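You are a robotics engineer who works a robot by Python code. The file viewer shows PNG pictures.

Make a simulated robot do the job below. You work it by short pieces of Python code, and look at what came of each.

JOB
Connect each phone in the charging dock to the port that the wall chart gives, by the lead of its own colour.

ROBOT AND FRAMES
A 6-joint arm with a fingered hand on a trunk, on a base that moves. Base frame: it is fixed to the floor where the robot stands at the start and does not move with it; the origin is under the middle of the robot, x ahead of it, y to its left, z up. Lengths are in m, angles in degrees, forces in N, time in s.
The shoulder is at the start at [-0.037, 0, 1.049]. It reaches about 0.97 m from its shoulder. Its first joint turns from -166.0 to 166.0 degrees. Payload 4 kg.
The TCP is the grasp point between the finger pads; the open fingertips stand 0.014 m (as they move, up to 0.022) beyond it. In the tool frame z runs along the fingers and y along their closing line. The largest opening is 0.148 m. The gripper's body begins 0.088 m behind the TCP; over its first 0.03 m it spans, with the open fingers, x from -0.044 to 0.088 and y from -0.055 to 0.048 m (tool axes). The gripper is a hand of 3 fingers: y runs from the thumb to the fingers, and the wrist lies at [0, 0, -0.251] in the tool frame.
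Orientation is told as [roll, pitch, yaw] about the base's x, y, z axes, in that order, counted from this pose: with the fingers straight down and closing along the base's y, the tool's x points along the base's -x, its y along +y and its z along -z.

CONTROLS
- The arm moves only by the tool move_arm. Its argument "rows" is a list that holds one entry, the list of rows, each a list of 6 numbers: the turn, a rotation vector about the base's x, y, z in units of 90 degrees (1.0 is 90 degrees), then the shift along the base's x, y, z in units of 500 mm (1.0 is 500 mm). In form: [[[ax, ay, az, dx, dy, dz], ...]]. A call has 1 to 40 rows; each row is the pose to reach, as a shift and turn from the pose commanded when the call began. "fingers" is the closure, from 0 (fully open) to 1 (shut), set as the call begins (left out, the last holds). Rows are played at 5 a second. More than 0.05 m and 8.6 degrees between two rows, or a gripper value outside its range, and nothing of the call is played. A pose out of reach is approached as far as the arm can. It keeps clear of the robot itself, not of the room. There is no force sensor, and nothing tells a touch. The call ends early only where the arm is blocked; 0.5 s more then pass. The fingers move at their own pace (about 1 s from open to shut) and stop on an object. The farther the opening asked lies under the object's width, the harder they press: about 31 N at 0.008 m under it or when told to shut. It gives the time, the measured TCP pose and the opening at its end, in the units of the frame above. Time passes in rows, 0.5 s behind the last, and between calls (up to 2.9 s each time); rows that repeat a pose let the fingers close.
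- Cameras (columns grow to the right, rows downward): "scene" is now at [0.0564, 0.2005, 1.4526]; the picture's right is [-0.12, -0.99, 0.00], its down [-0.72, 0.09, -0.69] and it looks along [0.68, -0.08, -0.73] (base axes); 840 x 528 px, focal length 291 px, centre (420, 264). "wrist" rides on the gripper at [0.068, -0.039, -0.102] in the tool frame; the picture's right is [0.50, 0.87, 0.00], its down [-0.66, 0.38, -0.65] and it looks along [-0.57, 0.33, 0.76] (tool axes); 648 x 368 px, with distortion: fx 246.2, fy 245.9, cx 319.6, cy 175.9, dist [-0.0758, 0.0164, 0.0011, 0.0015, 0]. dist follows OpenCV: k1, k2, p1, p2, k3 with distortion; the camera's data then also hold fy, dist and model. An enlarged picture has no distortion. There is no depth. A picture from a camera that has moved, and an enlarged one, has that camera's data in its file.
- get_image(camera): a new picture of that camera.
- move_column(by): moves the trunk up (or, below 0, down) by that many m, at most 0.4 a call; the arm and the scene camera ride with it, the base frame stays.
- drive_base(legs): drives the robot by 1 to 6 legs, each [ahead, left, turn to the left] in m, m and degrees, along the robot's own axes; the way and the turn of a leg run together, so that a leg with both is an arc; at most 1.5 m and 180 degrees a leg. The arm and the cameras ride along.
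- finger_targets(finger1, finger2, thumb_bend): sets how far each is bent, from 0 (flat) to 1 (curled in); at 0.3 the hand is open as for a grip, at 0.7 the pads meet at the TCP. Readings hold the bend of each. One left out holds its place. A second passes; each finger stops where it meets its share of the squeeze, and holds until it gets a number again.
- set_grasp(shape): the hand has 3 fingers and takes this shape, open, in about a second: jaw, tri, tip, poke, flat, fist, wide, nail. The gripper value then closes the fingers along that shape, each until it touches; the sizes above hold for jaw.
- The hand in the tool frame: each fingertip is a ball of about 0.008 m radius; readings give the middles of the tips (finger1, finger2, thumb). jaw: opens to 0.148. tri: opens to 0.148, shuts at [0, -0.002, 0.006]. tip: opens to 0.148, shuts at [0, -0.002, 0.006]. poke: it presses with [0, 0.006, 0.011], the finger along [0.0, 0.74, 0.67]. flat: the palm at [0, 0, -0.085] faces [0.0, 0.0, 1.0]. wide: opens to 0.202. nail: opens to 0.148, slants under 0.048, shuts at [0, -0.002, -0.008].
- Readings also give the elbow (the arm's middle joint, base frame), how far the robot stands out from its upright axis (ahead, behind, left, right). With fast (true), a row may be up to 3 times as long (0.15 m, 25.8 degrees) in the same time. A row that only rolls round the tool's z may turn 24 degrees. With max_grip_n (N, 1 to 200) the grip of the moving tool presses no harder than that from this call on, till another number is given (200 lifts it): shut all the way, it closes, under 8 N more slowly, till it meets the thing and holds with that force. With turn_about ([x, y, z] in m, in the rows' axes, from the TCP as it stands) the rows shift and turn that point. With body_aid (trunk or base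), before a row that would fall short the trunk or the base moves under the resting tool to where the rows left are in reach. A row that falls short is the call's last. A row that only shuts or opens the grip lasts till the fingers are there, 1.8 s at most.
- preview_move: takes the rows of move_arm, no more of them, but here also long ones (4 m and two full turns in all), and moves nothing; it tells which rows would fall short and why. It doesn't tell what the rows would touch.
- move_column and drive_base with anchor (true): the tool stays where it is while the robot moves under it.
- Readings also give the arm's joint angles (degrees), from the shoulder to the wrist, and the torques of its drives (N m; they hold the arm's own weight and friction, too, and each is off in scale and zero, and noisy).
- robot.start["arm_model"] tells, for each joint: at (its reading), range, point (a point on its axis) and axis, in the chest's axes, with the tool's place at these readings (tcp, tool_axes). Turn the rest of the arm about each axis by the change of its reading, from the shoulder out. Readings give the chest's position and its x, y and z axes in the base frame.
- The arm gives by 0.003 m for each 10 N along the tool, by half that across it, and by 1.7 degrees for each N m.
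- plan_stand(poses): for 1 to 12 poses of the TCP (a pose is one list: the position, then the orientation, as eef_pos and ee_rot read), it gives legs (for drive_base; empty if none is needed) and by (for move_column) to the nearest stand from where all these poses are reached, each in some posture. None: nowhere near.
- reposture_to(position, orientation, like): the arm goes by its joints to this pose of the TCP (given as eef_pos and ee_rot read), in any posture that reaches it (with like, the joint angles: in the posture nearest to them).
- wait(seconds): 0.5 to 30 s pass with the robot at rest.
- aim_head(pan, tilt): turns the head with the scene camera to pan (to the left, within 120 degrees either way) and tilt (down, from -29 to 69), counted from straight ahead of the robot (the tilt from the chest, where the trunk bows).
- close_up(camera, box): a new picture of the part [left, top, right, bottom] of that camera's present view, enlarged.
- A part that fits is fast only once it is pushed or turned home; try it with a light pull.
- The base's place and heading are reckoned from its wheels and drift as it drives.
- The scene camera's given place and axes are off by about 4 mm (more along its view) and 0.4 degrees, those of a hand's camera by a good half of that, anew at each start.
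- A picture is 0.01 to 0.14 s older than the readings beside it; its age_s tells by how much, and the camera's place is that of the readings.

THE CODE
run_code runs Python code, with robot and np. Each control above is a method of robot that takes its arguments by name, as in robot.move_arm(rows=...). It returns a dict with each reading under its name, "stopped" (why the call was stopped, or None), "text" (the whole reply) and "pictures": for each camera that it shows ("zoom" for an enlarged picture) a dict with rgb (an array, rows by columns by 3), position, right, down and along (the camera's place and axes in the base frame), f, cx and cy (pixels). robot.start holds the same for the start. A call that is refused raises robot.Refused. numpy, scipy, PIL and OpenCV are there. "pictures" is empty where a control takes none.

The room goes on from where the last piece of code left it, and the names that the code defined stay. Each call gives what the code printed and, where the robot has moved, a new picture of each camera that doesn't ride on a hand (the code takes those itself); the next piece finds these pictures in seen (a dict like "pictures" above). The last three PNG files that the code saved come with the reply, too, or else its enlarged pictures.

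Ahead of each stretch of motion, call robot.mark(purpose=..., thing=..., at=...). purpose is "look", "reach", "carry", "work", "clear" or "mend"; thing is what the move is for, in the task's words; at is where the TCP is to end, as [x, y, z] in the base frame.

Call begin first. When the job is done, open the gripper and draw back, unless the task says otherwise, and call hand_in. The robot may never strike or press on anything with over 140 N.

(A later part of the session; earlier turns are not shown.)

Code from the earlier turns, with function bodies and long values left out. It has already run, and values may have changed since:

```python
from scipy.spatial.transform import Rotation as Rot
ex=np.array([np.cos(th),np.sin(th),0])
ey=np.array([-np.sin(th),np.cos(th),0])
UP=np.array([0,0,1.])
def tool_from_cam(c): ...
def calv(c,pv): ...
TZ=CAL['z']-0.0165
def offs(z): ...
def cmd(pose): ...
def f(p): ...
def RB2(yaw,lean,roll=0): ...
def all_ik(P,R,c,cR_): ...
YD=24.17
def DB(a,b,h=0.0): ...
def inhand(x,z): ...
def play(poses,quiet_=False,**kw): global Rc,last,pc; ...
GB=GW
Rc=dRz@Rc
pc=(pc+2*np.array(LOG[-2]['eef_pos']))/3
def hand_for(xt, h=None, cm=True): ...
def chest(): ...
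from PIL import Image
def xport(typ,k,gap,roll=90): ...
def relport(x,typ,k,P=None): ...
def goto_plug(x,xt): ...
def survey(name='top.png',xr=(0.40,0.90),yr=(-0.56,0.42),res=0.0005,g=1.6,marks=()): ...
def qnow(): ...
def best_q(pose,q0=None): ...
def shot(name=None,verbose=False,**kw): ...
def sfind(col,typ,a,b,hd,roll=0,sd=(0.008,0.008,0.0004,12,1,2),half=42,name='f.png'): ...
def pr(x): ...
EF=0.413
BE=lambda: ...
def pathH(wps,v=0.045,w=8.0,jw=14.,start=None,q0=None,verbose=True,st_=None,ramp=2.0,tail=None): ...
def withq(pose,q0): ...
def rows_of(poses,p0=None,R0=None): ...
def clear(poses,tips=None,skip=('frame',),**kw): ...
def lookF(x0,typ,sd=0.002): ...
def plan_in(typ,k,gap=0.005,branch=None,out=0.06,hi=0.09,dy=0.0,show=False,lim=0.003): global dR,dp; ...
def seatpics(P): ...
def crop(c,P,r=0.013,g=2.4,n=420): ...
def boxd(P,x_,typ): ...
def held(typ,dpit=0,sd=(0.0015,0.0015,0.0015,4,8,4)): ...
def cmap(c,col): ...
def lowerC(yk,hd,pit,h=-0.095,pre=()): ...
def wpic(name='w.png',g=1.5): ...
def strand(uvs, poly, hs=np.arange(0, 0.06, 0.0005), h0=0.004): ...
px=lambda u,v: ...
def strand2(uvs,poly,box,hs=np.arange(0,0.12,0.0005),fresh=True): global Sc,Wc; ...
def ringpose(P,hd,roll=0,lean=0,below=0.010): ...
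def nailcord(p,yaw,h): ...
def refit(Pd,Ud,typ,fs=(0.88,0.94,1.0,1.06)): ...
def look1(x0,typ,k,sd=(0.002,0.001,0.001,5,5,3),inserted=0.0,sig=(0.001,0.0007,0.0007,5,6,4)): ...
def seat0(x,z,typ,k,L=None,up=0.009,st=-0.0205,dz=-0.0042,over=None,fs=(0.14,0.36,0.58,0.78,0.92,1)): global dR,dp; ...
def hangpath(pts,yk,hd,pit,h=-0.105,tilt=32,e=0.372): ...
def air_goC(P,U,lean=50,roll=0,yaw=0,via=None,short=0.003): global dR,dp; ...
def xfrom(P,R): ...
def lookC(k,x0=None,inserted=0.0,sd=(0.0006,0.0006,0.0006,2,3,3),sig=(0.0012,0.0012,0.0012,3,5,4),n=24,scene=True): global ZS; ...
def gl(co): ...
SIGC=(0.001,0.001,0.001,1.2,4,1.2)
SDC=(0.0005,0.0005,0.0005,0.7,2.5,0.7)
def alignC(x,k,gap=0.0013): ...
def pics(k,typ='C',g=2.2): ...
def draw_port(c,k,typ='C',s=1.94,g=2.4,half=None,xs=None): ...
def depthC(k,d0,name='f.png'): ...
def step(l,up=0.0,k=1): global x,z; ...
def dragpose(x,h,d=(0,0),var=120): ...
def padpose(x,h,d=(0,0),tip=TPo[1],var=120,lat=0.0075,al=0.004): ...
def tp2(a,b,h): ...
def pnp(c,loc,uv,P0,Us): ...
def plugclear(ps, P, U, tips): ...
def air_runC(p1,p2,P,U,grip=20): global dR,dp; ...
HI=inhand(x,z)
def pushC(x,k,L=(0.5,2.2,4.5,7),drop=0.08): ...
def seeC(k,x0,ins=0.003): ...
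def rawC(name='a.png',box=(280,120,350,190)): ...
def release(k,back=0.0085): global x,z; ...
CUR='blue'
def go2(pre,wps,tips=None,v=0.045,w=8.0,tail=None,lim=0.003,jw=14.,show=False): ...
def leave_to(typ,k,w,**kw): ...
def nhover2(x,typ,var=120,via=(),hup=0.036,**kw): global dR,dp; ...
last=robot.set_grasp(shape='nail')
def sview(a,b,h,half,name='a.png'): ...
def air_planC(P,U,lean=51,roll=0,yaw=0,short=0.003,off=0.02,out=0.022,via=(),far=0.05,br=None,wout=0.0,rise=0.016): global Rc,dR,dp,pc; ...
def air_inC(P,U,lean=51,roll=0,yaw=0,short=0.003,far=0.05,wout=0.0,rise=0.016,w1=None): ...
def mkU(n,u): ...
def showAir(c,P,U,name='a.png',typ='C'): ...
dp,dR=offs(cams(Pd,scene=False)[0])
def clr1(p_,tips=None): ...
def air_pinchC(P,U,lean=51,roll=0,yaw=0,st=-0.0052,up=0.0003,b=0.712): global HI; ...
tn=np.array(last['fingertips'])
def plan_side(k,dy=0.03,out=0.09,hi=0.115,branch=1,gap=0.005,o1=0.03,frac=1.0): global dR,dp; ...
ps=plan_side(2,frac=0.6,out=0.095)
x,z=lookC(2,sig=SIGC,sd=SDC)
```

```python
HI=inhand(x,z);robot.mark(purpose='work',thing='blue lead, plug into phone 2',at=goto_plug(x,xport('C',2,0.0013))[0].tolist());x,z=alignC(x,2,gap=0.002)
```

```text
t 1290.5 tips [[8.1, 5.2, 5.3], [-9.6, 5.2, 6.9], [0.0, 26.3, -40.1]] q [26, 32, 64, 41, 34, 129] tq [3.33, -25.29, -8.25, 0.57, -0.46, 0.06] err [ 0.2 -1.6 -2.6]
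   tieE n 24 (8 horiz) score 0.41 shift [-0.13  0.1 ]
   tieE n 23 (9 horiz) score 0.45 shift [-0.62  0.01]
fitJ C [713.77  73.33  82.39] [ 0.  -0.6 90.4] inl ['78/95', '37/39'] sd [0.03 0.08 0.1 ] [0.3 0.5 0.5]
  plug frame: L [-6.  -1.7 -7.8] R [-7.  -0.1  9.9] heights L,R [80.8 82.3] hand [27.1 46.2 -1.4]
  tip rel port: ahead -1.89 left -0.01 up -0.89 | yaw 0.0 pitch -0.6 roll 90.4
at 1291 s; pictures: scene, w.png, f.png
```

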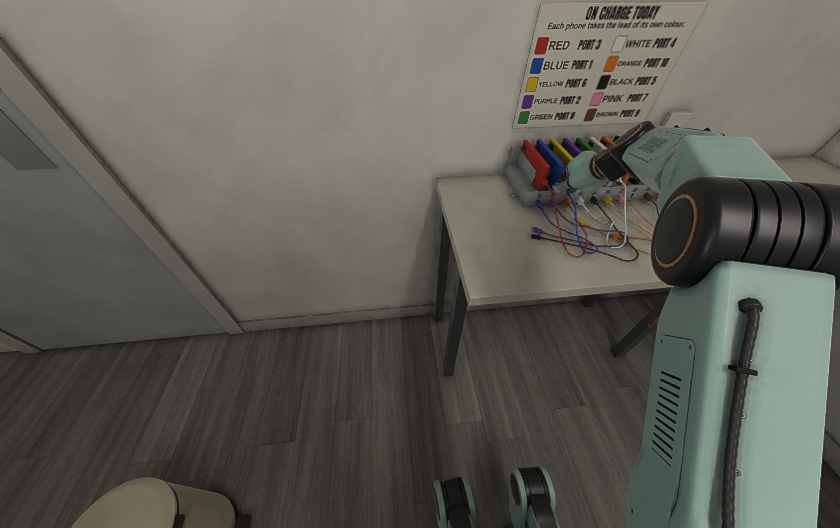

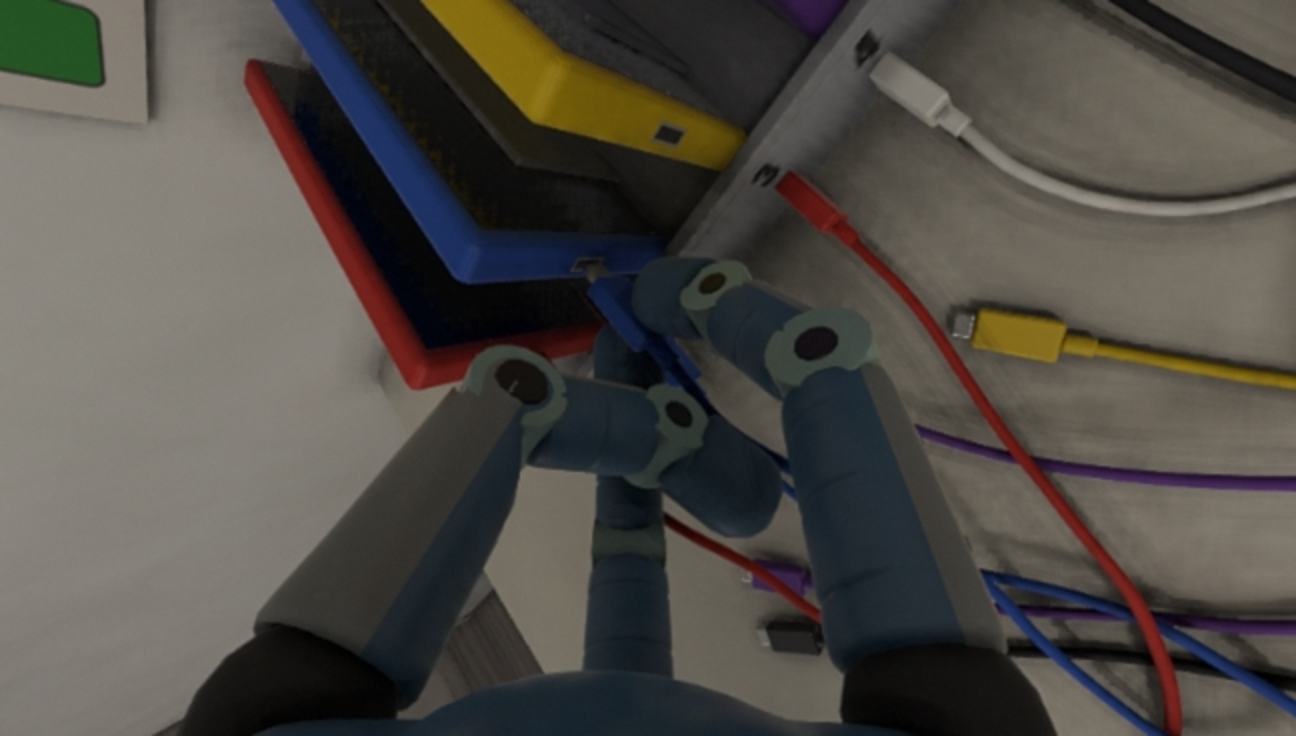

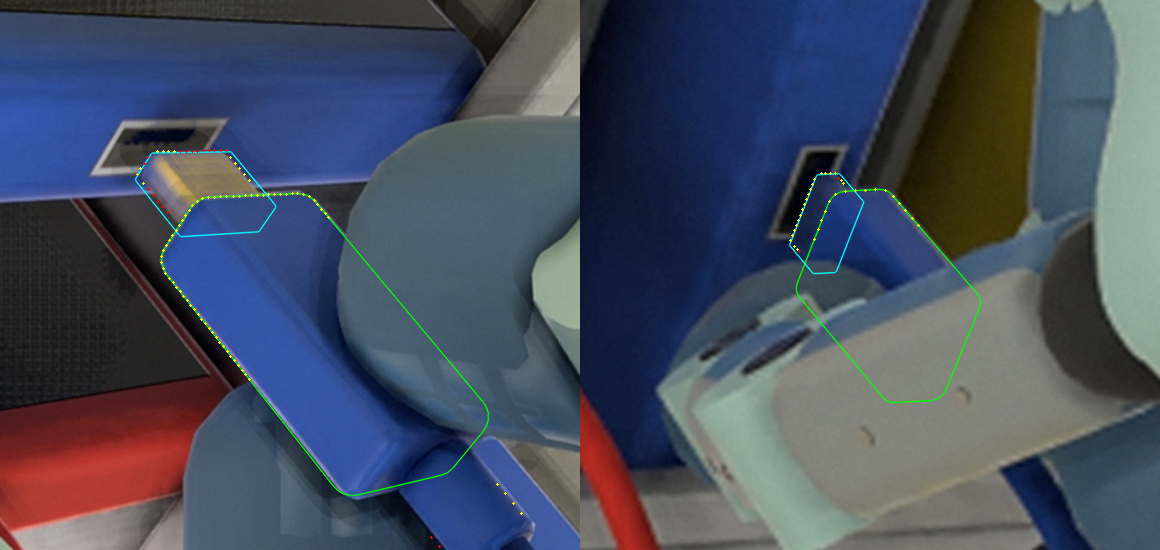

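```python
def pushC(x,k,L=(0.4,2.2,4.5,7,9),ku=1.3):
    t=relport(x,'C',k);c=-ey*(t@ey)-UP*t[2]*ku;p0=pc.copy();robot.mark(purpose='work',thing='%s lead, plug into phone %d'%(CUR,k),at=(p0+ex*0.017).tolist())
    play([(p0+c+ex*l*1e-3,Rc) for l in L])
pushC(x,2)
x,z=seeC(2,x+np.r_[ex*0.0035+UP*0.001,0,0,0])
```

```text
tip rel port: ahead -1.89 left -0.01 up -0.89 | yaw 0.0 pitch -0.6 roll 90.4
t 1291.8 tips [[8.3, 8.3, 7.2], [-9.2, 7.6, 7.5], [-0.1, 28.2, -41.9]] q [26, 33, 61, 40, 35, 131] tq [1.14, -26.51, -10.4, 1.37, -1.27, 0.07] err [-2.5 -2.  -0.3]
   tieE n 18 (6 horiz) score 0.26 shift [-0.9   0.88]
   tieE n 19 (7 horiz) score 0.24 shift [-0.35  0.3 ]
fitJ C [717.01  73.97  81.86] [-2.5  7.4 90.9] inl ['61/72', '14/14'] sd [0.03 0.11 0.12] [0.4 0.7 0.7]
  plug frame: L [-4.6 -1.5 -7.4] R [-4.4 -1.2 10.1] heights L,R [79.9 79.9] hand [27.1 46.  -1.3]
  tip rel port: ahead 1.19 left -0.13 up 0.96 | yaw -2.5 pitch 7.4 roll 90.9
at 1292 s; pictures: scene, a.png, w.png, f.png
```

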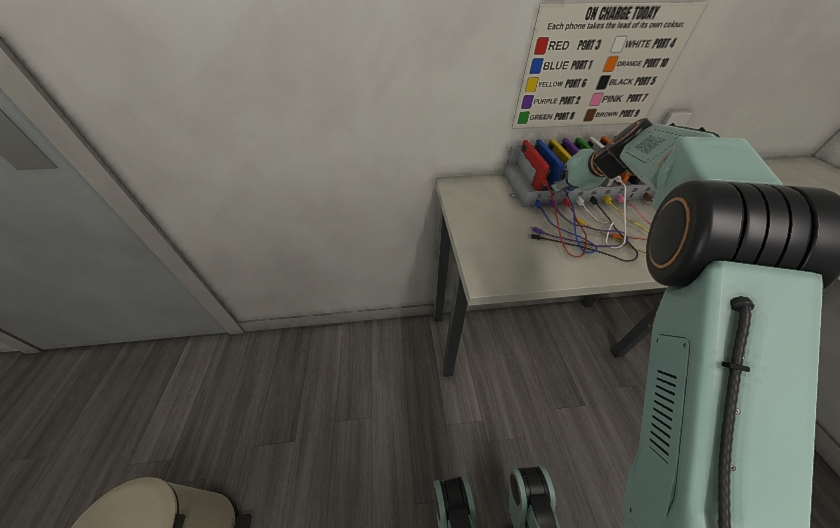

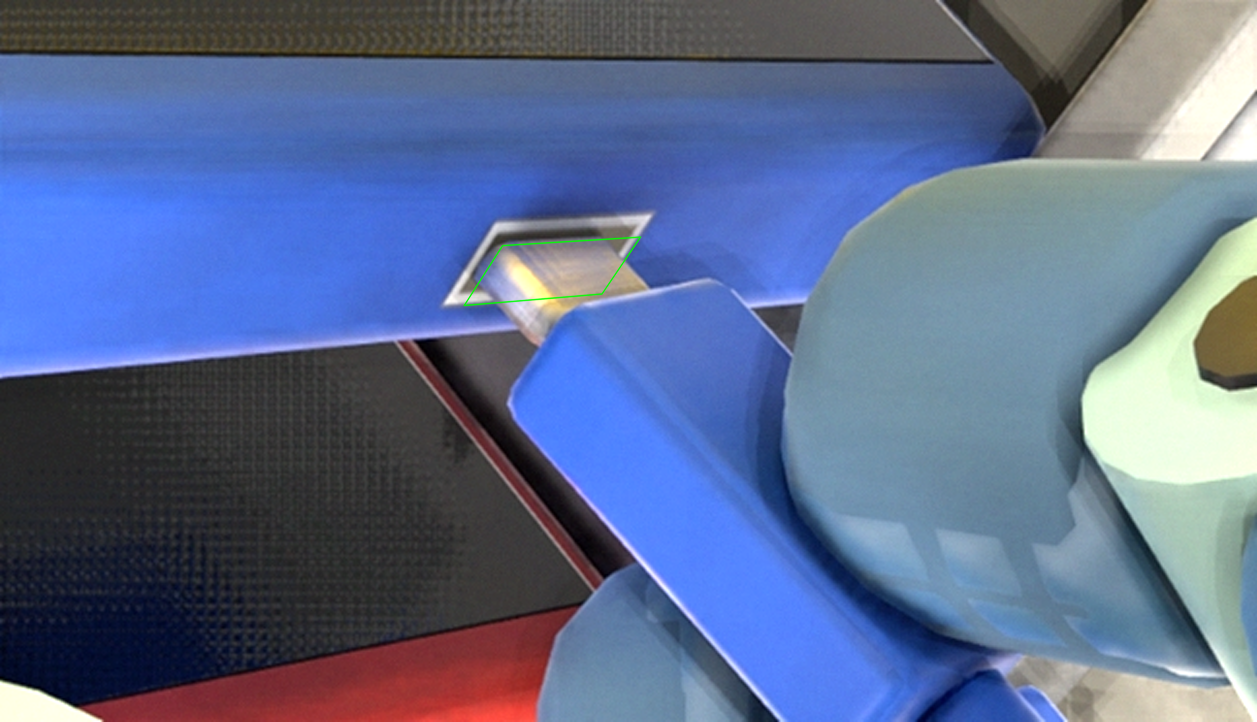

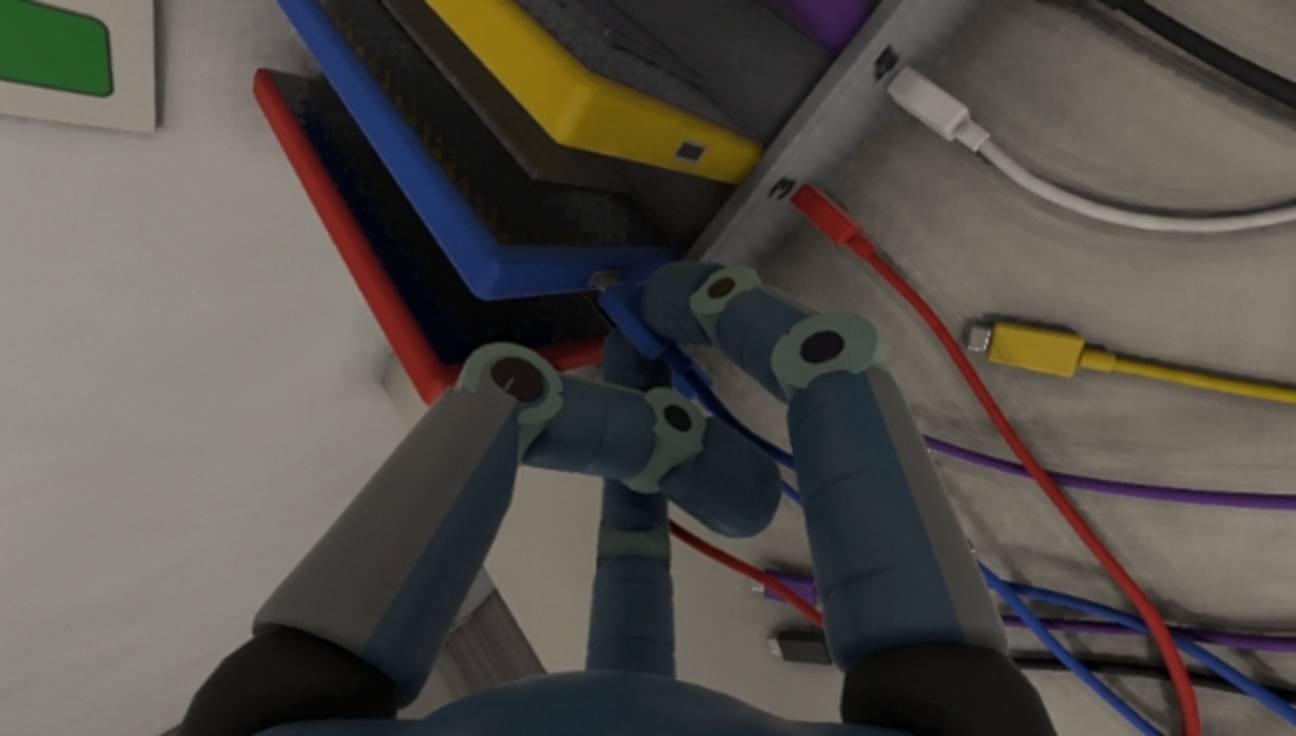

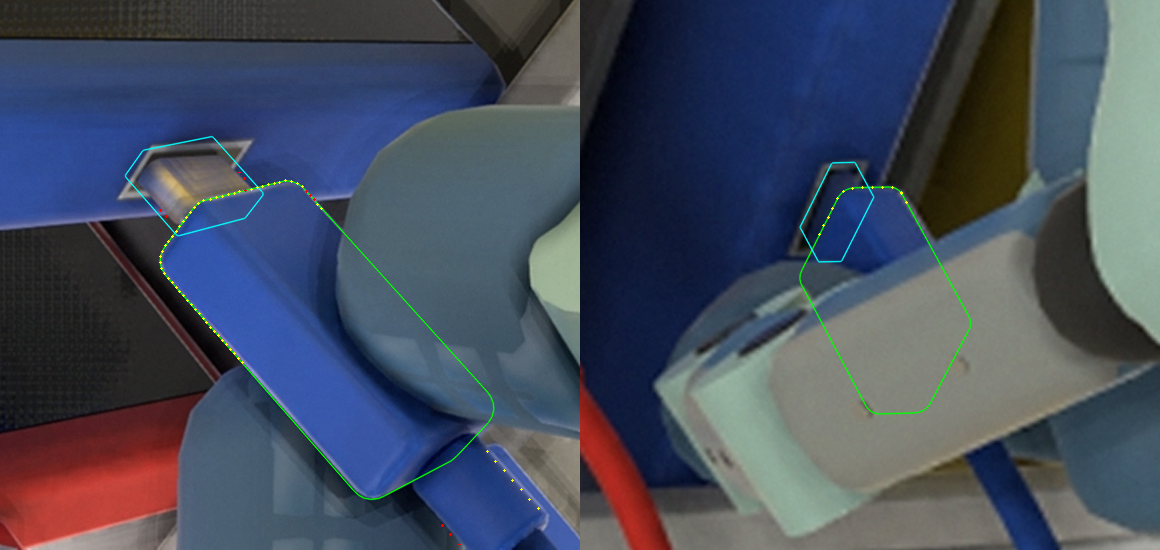

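```python
c_=UP*0.0024-ey*0.0008
play([(pc+c_*0.6-ex*0.001,Rc),(pc+c_-ex*0.0005,Rc),(pc+c_+ex*0.0015,Rc)])
x0_=x.copy();x0_[4]=1;x0_[3]=YD;x0_[:3]+=ex*0.0015+UP*0.001;x,z=seeC(2,x0_)
```

```text
t 1292.8 tips [[8.3, 9.0, 6.7], [-9.2, 9.2, 7.1], [0.3, 28.7, -39.5]] q [26, 33, 60, 39, 36, 132] tq [1.17, -27.09, -12.15, 1.47, -1.55, 0.16] err [-3.3 -3.4  0.2]
   tieE n 20 (8 horiz) score 0.24 shift [-1.37  1.37]
   tieE: too few edges
fitJ C [717.21  72.38  84.06] [ 0.5  0.9 91.3] inl ['60/67', '10/12'] sd [0.04 0.14 0.16] [0.4 0.8 0.6]
  plug frame: L [-5.1 -1.8 -7.2] R [-5.2 -0.6 10.3] heights L,R [82.4 83.2] hand [27.1 46.  -1.2]
  tip rel port: ahead 1.56 left -0.82 up 1.21 | yaw 0.5 pitch 0.9 roll 91.3
at 1293 s; pictures: scene, a.png, w.png, f.png
```

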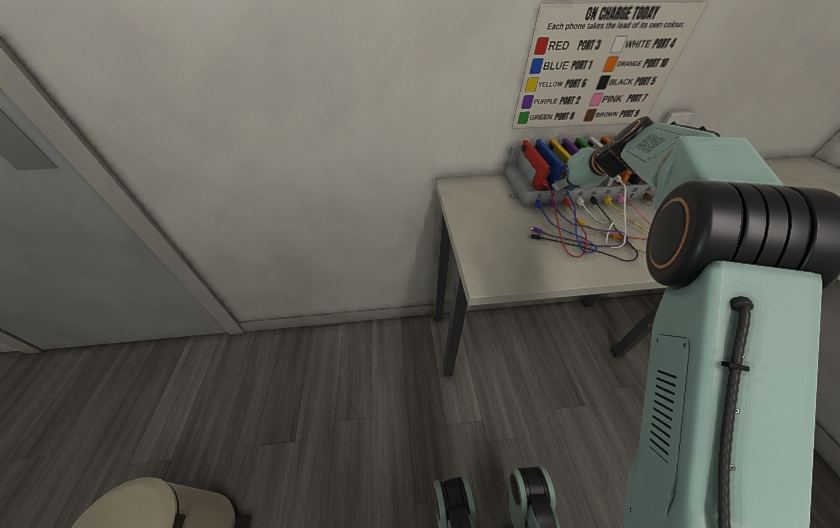

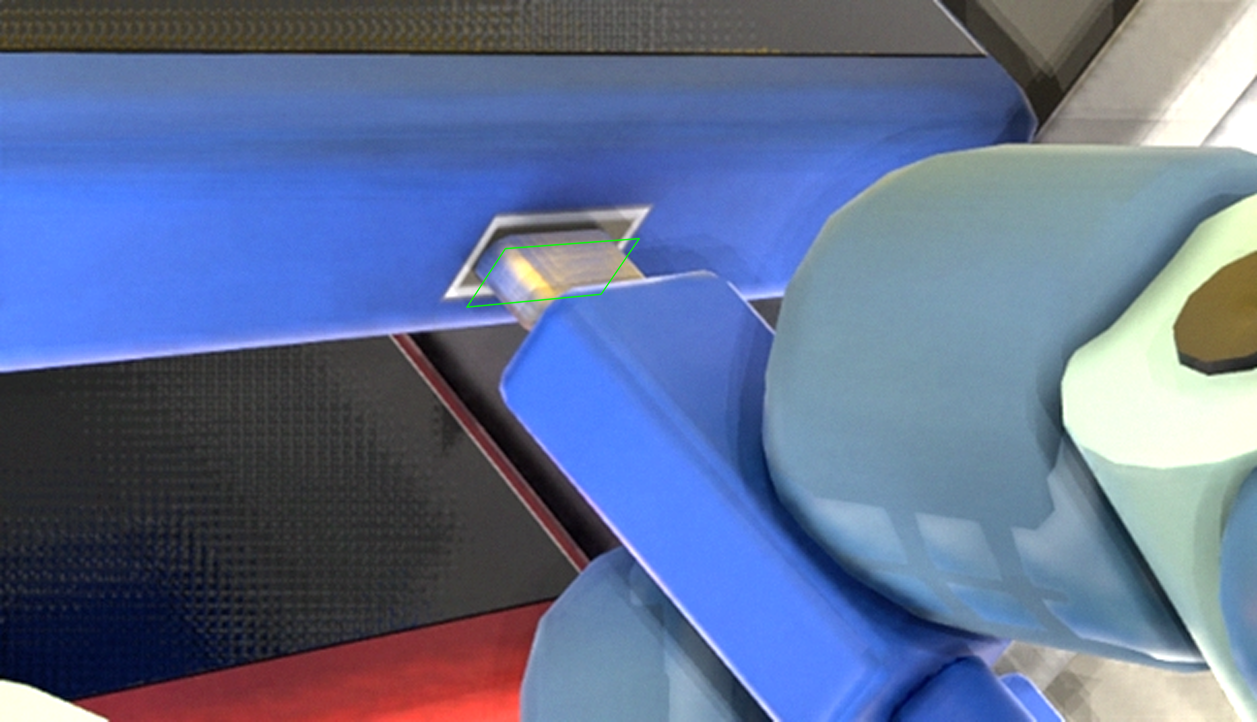

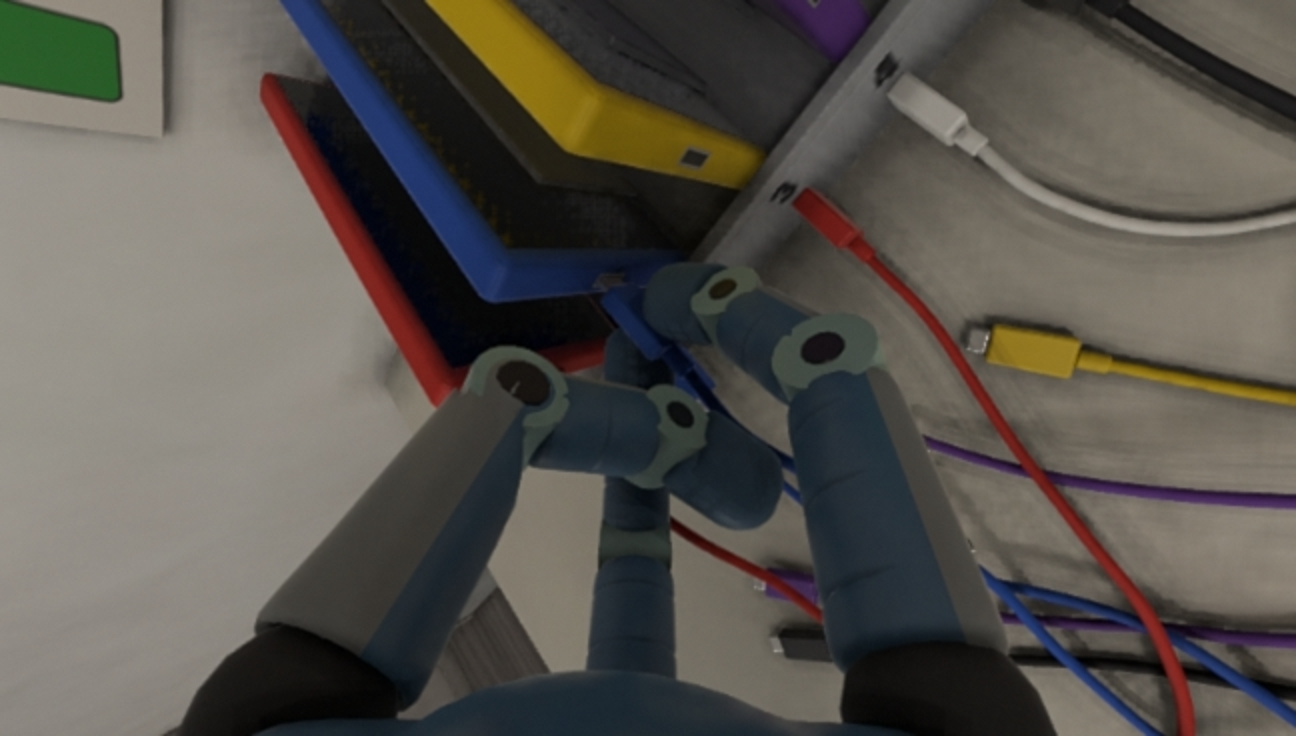

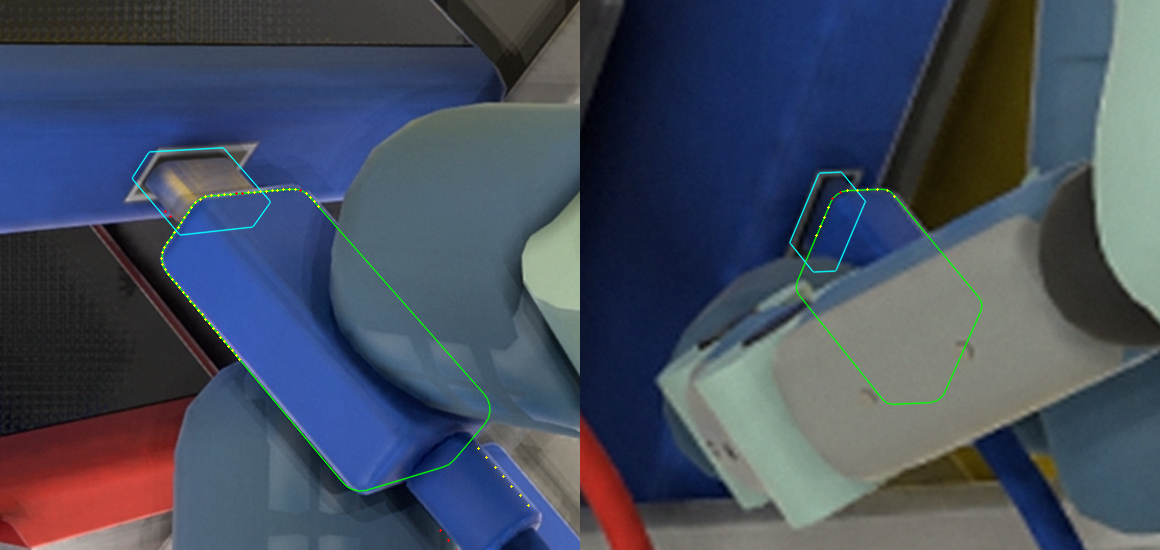

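```python
play([(pc+ex*0.002,Rc),(pc+ex*0.004,Rc)])
i0=rawC();x,z=seeC(2,x+np.r_[ex*0.003,0,0,0])
```

```text
t 1293.5 tips [[6.6, 8.7, 7.3], [-10.4, 9.4, 7.2], [0.3, 28.7, -39.5]] q [26, 34, 59, 38, 36, 132] tq [0.77, -25.91, -11.19, 1.45, -1.38, 0.04] err [-2.9 -2.9 -1.2]
   tieE: too few edges
   tieE: too few edges
fitJ C [721.24  72.56  83.94] [ 0.8 -2.  88.5] inl ['56/67', '4/10'] sd [0.07 0.27 0.3 ] [0.7 1.2 1.2]
  plug frame: L [-5.  -1.3 -8.4] R [-4.6 -0.9  8.6] heights L,R [82.6 83.4] hand [27.1 45.9 -1.2]
  tip rel port: ahead 5.57 left -0.54 up 0.23 | yaw 0.8 pitch -2.0 roll 88.5
at 1293 s; pictures: scene, a.png, w.png, f.png
```

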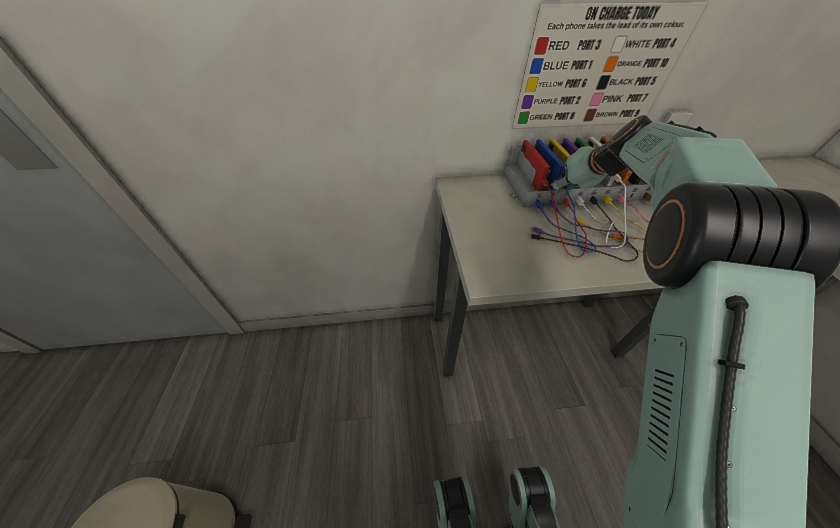

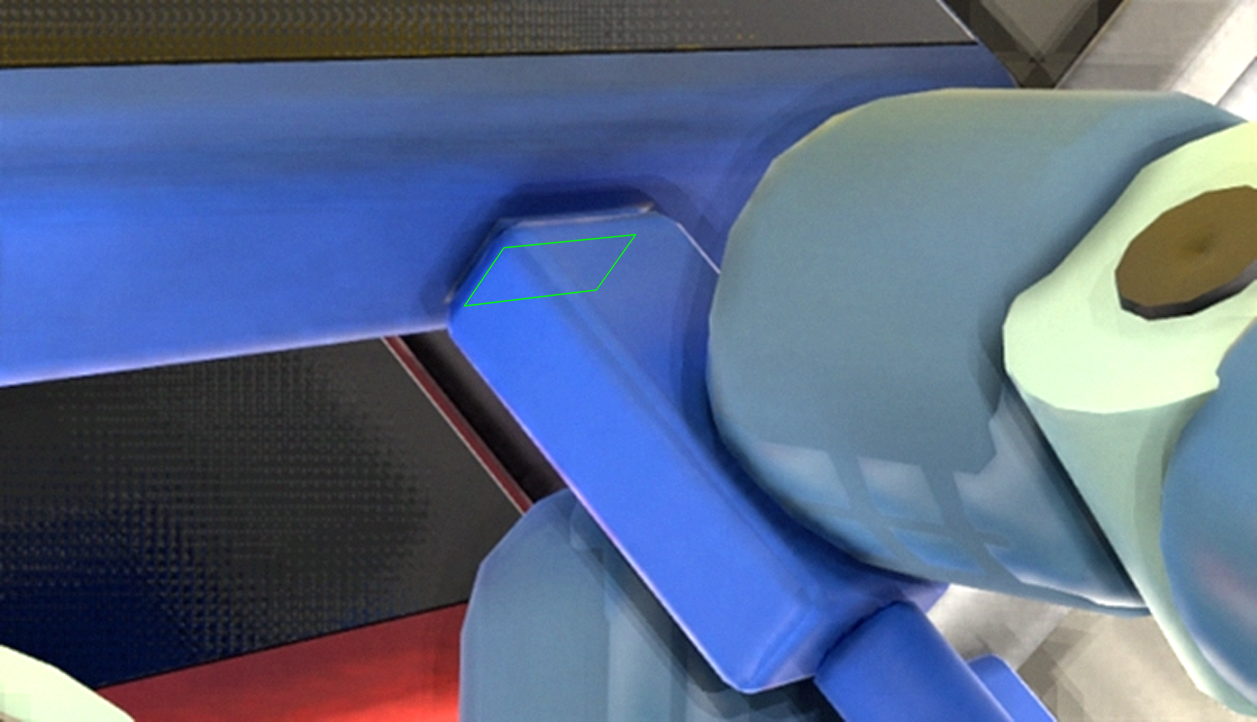

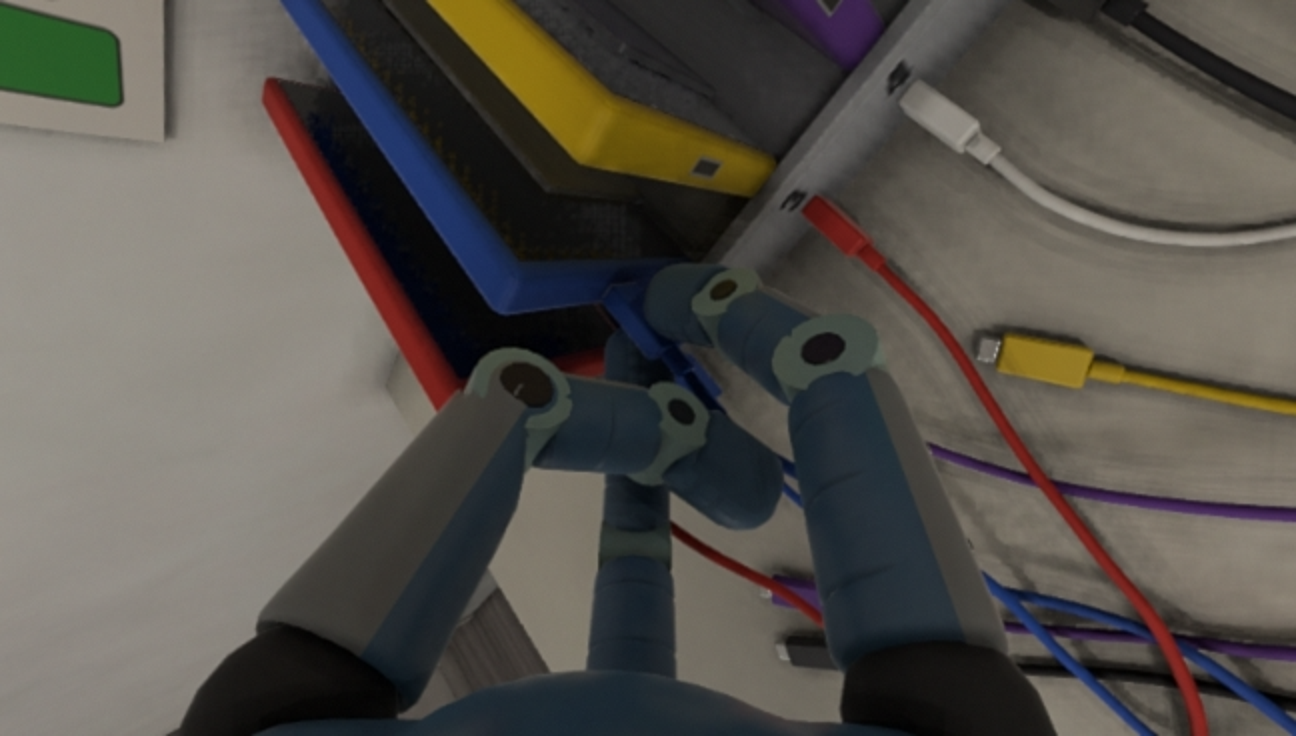

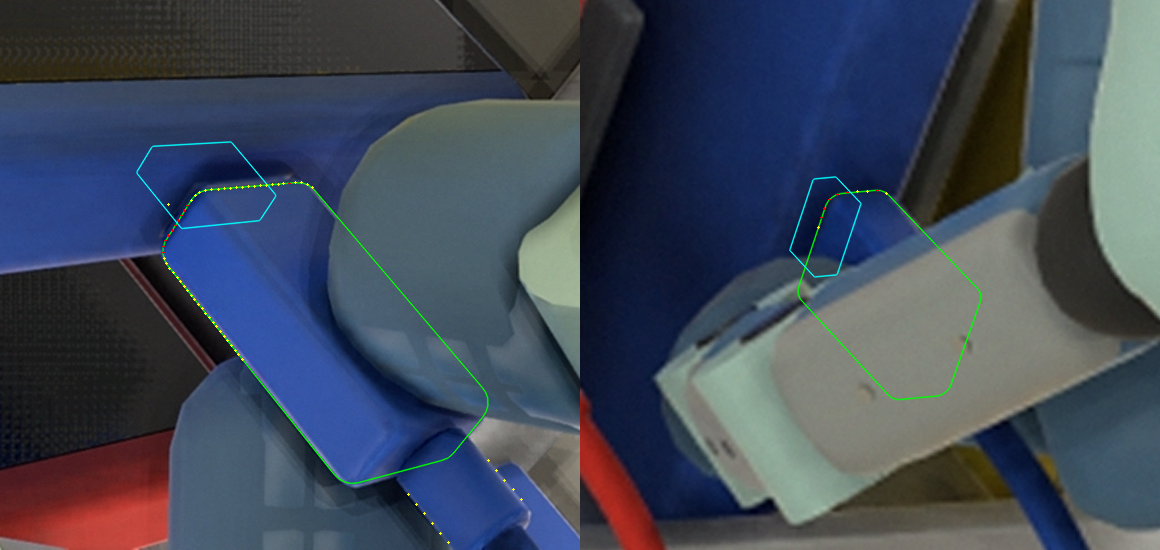

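```python
play([(pc+ex*0.0025-UP*0.0003,Rc),(pc+ex*0.0045-UP*0.0005,Rc)])
i1=rawC();Image.fromarray(np.hstack([i0,i1])).resize((1944,558),Image.BICUBIC).save('a.png')
```

```text
t 1294.2 tips [[7.2, 9.9, 6.9], [-10.0, 10.2, 7.8], [-0.4, 27.7, -39.5]] q [26, 35, 58, 37, 37, 133] tq [-0.22, -26.9, -11.95, 1.81, -1.9, 0.17] err [-5.6 -3.7 -0.3]
at 1294 s; pictures: scene, a.png
```

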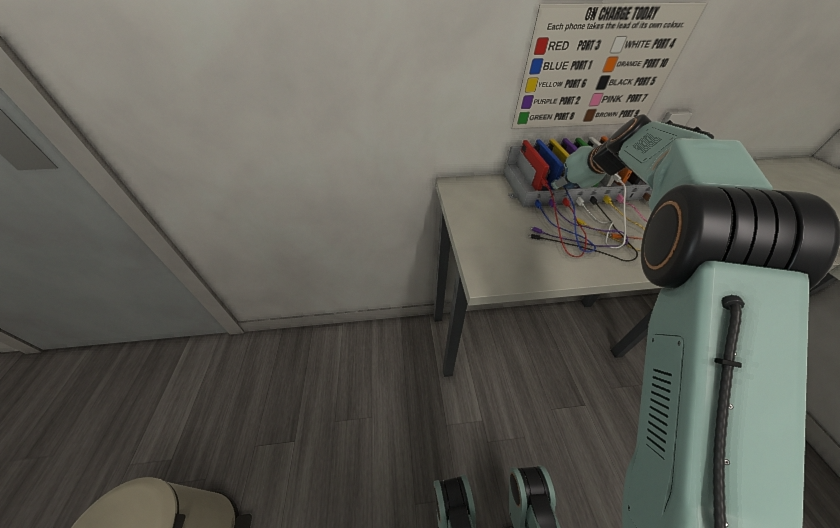

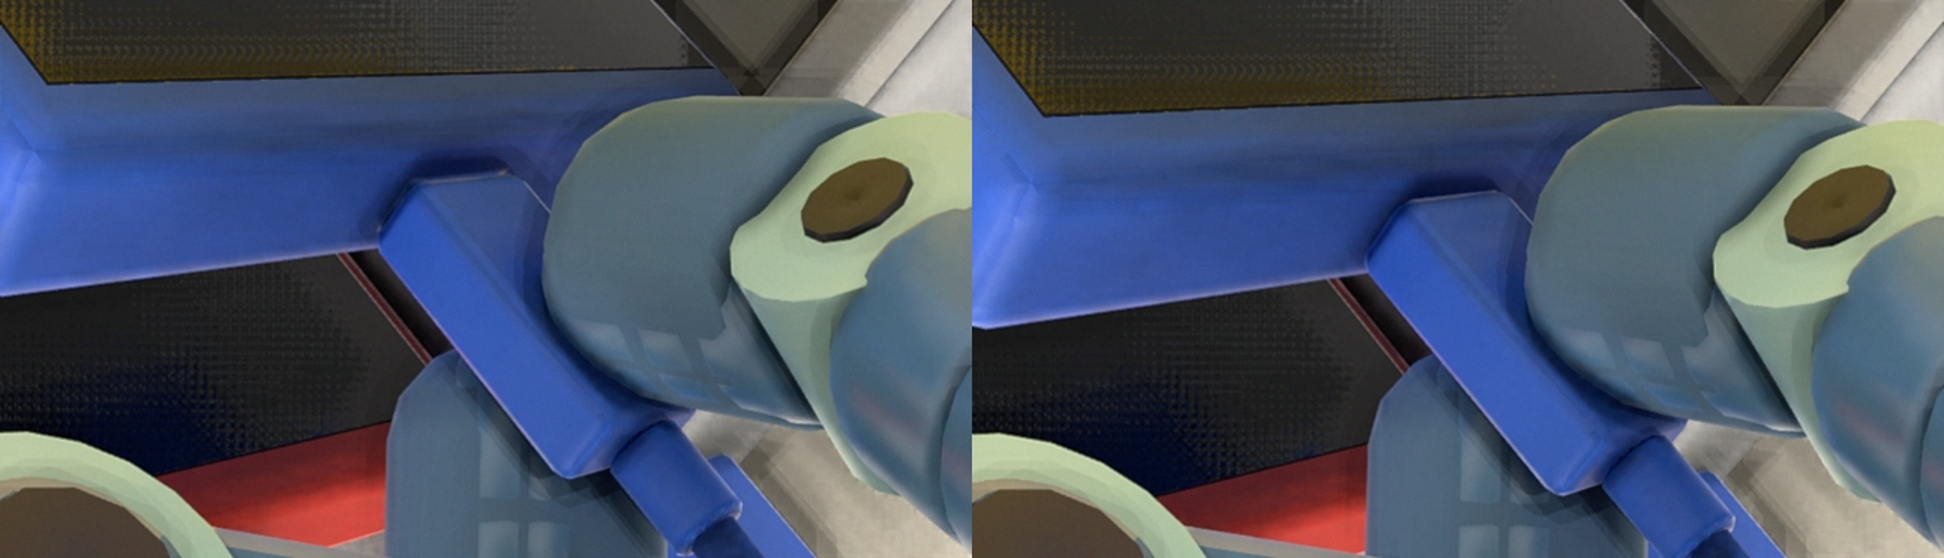

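```python
release(2)
im=survey('top.png',xr=(0.42,0.76),yr=(-0.2,0.30),res=0.0004)
CUR='purple';xp=sfind('purple','C',0.636,0.157,57);xk=sfind('black','C',0.594,0.174,77,name='g.png')
```

```text
t 1294.9 tips [[8.1, 7.9, 6.7], [-9.9, 6.9, 7.1], [-0.1, 28.8, -39.5]] q [26, 34, 60, 39, 36, 132] tq [3.61, -27.0, -9.73, 0.84, -0.77, 0.09] err [ 0.3 -0.1 -0.6]
t 1296.2 bend [0.65, 0.65, 1.0] tips [[15.0, 8.9, 5.9], [-15.4, 8.7, 6.4], [-0.2, 28.1, -39.7]] 
fit C [0.4852 0.414  0.8022] [77.2  2.4  2.1] inl 92/109 sc 67 sd [0.4 0.1 0.3] [1.3 0.9 0.8] | others [(67, 2), (65, 2)]
purple C [619.4 152.4   3.   50.6   2.4   2.1]
fit C [0.4556 0.4157 0.8022] [92.8  0.4  1.4] inl 100/127 sc 63 sd [0.38 0.09 0.3 ] [1.1 0.8 0.9] | others [(63, 1), (63, 1)]
black C [593.7 167.3   3.   66.2   0.4   1.4]
at 1296 s; pictures: scene, top.png, f.png, g.png
```

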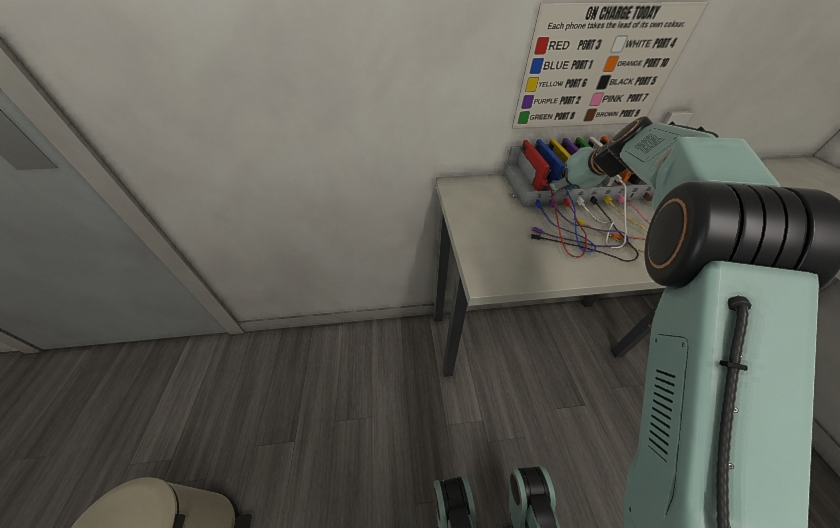

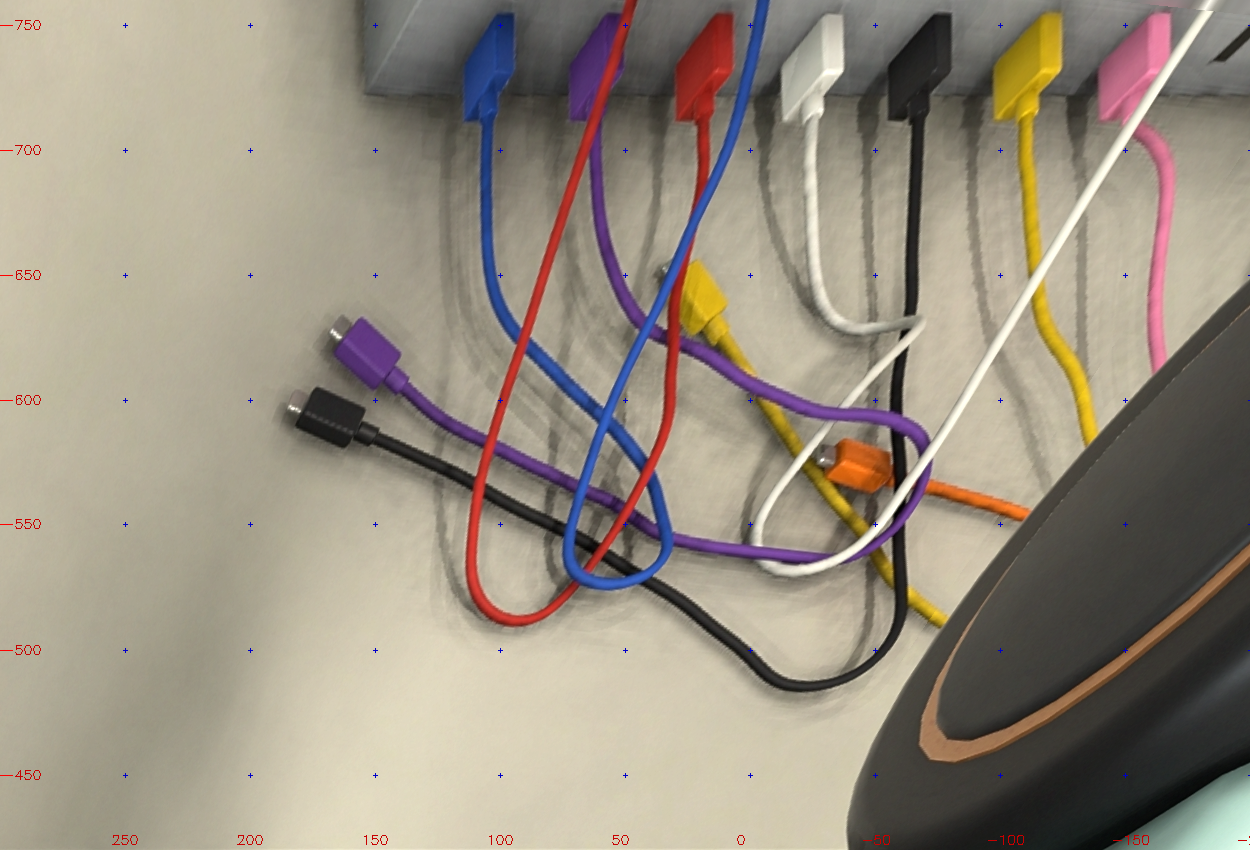

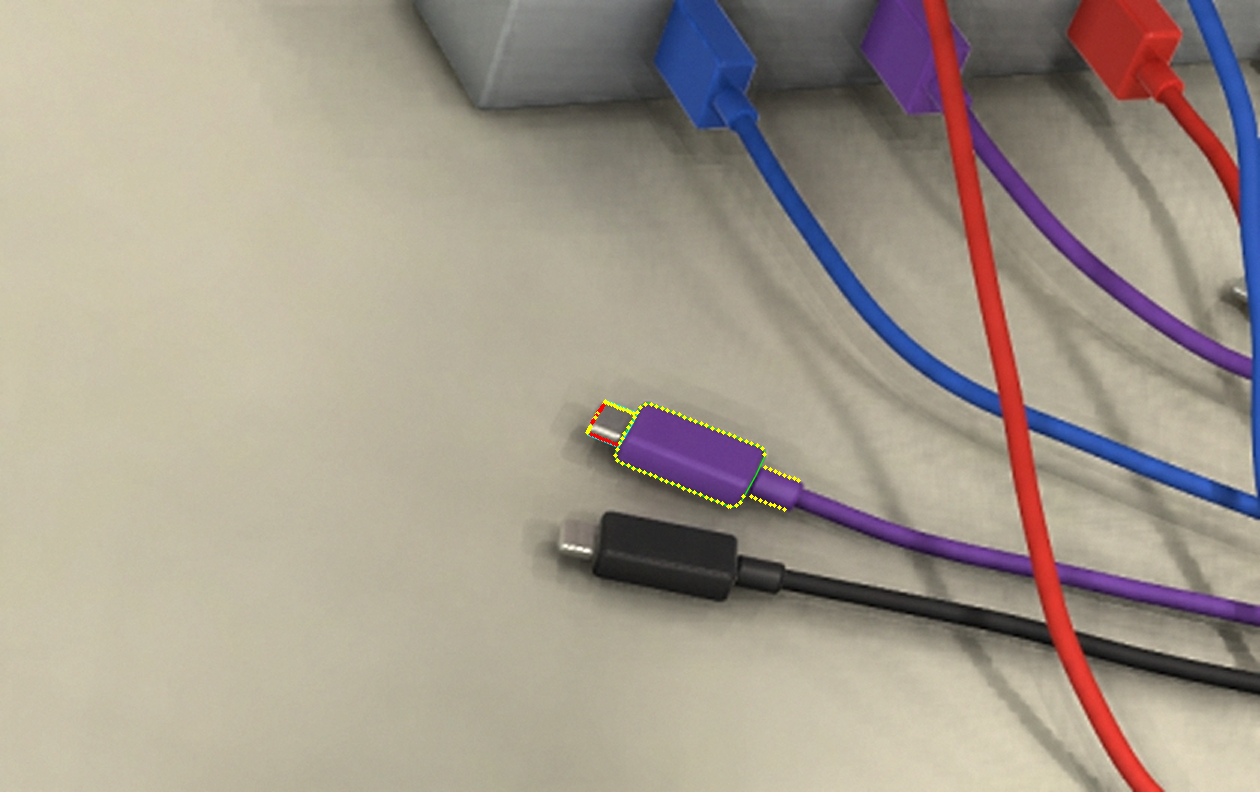

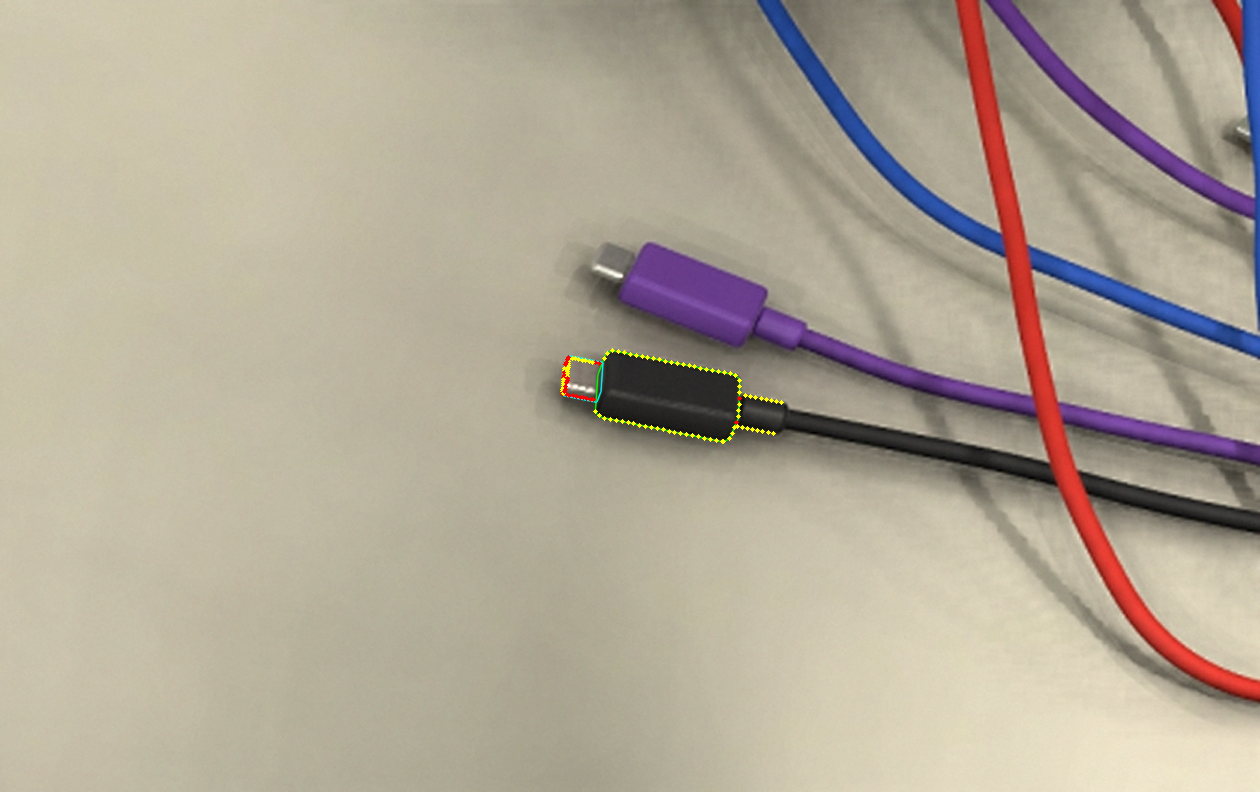

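```python
dp,dR=np.array([0.0003,-0.0003,-0.0002]),np.eye(3);tp_=np.array([-0.0151,0.0087,0.006]);Rk=RB2(YD+150,0,0)
def tp2(a,b,h): return cmd((DB(a,b,h)-Rk@tp_,Rk))
ps=leave_to('C',2,[DB(0.64,0.12,0.125),tp2(0.6115,0.169,0.05),tp2(0.6115,0.169,0.026)],tail=3,show=True)
print(len(ps))
```

```text
rows 22 way [[28, 29, 66, 41, 36, 129], [14, 42, 36, 3, 89, 17], [14, 42, 40, 3, 84, 16]] J2min 29 J3 34 66 |J5|min 36
clearance {'C2': (2.0, 'F2tip', 0), 'C2r': (3.4, 'F2tip', 0), 'C1r': (6.6, 'F2m', 0)}
Traceback (most recent call last):
  File "code697", line 3, in <module>
    ps=leave_to('C',2,[DB(0.64,0.12,0.125),tp2(0.6115,0.169,0.05),tp2(0.6115,0.169,0.026)],tail=3,show=True)
  File "code675", line 16, in leave_to
    def leave_to(typ,k,w,**kw): return go2(leave(typ,k),w,**kw)
                                       ~~~^^^^^^^^^^^^^^^^^^^^^
  File "code675", line 10, in go2
    if bad: raise RuntimeError('clearance '+str(bad))
            ^^^^^^^^^^^^^^^^^^^^^^^^^^^^^^^^^^^^^^^^^
RuntimeError: clearance {'C2': (np.float64(0.0020128514440904167), np.str_('F2tip'), 0)}
at 1296 s; pictures: none, as the robot has not moved
```

```python
ps=leave_to('C',2,[DB(0.64,0.12,0.125),tp2(0.6115,0.169,0.05),tp2(0.6115,0.169,0.026)],tail=3,lim=0.0015)
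robot.mark(purpose='reach',thing='black lead, phone plug (push it clear of the purple plug)',at=ps[-1][0].tolist());play(ps)
CUR='black';x,z=lookF(xk,'C');pr(x);xk=x.copy();o_=offs(z)[0];print(o_*1e3)
Wc=calv(*shot(verbose=False));tp,tR=tool_from_cam(Wc);print(np.round([BE()@(tp+tR@np.array(t)-[0,0,TZ])*1e3 for t in last['fingertips']],1))
```

```text
rows 22 way [[28, 29, 66, 41, 36, 129], [14, 42, 36, 3, 89, 17], [14, 42, 40, 3, 84, 16]] J2min 29 J3 34 66 |J5|min 36
clearance {'C2': (2.0, 'F2tip', 0), 'C2r': (3.4, 'F2tip', 0), 'C1r': (6.6, 'F2m', 0)}
t 1301.7 tips [[15.0, 8.9, 5.9], [-15.4, 8.7, 6.4], [0.0, 28.6, -39.1]] q [14, 41, 41, 3, 84, 17] tq [2.36, -26.2, -8.13, 0.25, 0.02, 0.06] err [ 0.9 -0.8 -0.9]
no ports in view
fitJ C [595.19 163.54   3.77] [65.4 -1.   0.3] inl ['98/140'] sd [0.03 0.1  0.1 ] [0.2 0.3 0.3]
  plug frame: L [ 10.3 -13.4  21.8] R [ 40.5 -16.5  22.8] heights L,R [25.3 25.8] hand [176.5  -0.2   0.1]
  tips (along,left,up) F1,F2,T [[40.5, -16.6, 22.7], [10.3, -13.5, 21.7], [23.0, -34.6, 67.5]] heights [25.8 25.3 70.9] handB [149.8  -0.2   0.1]
plug [595.2 163.5   3.8  65.4  -1.    0.3] bend [0.65, 0.65, 1.0]
[-0.6933  0.4331  0.1455]
no ports in view
[[627.3 193.8  25.8]
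 [611.9 167.6  25.3]
 [636.7 171.1  70.9]]
at 1302 s; pictures: scene, w.png, f.png
```

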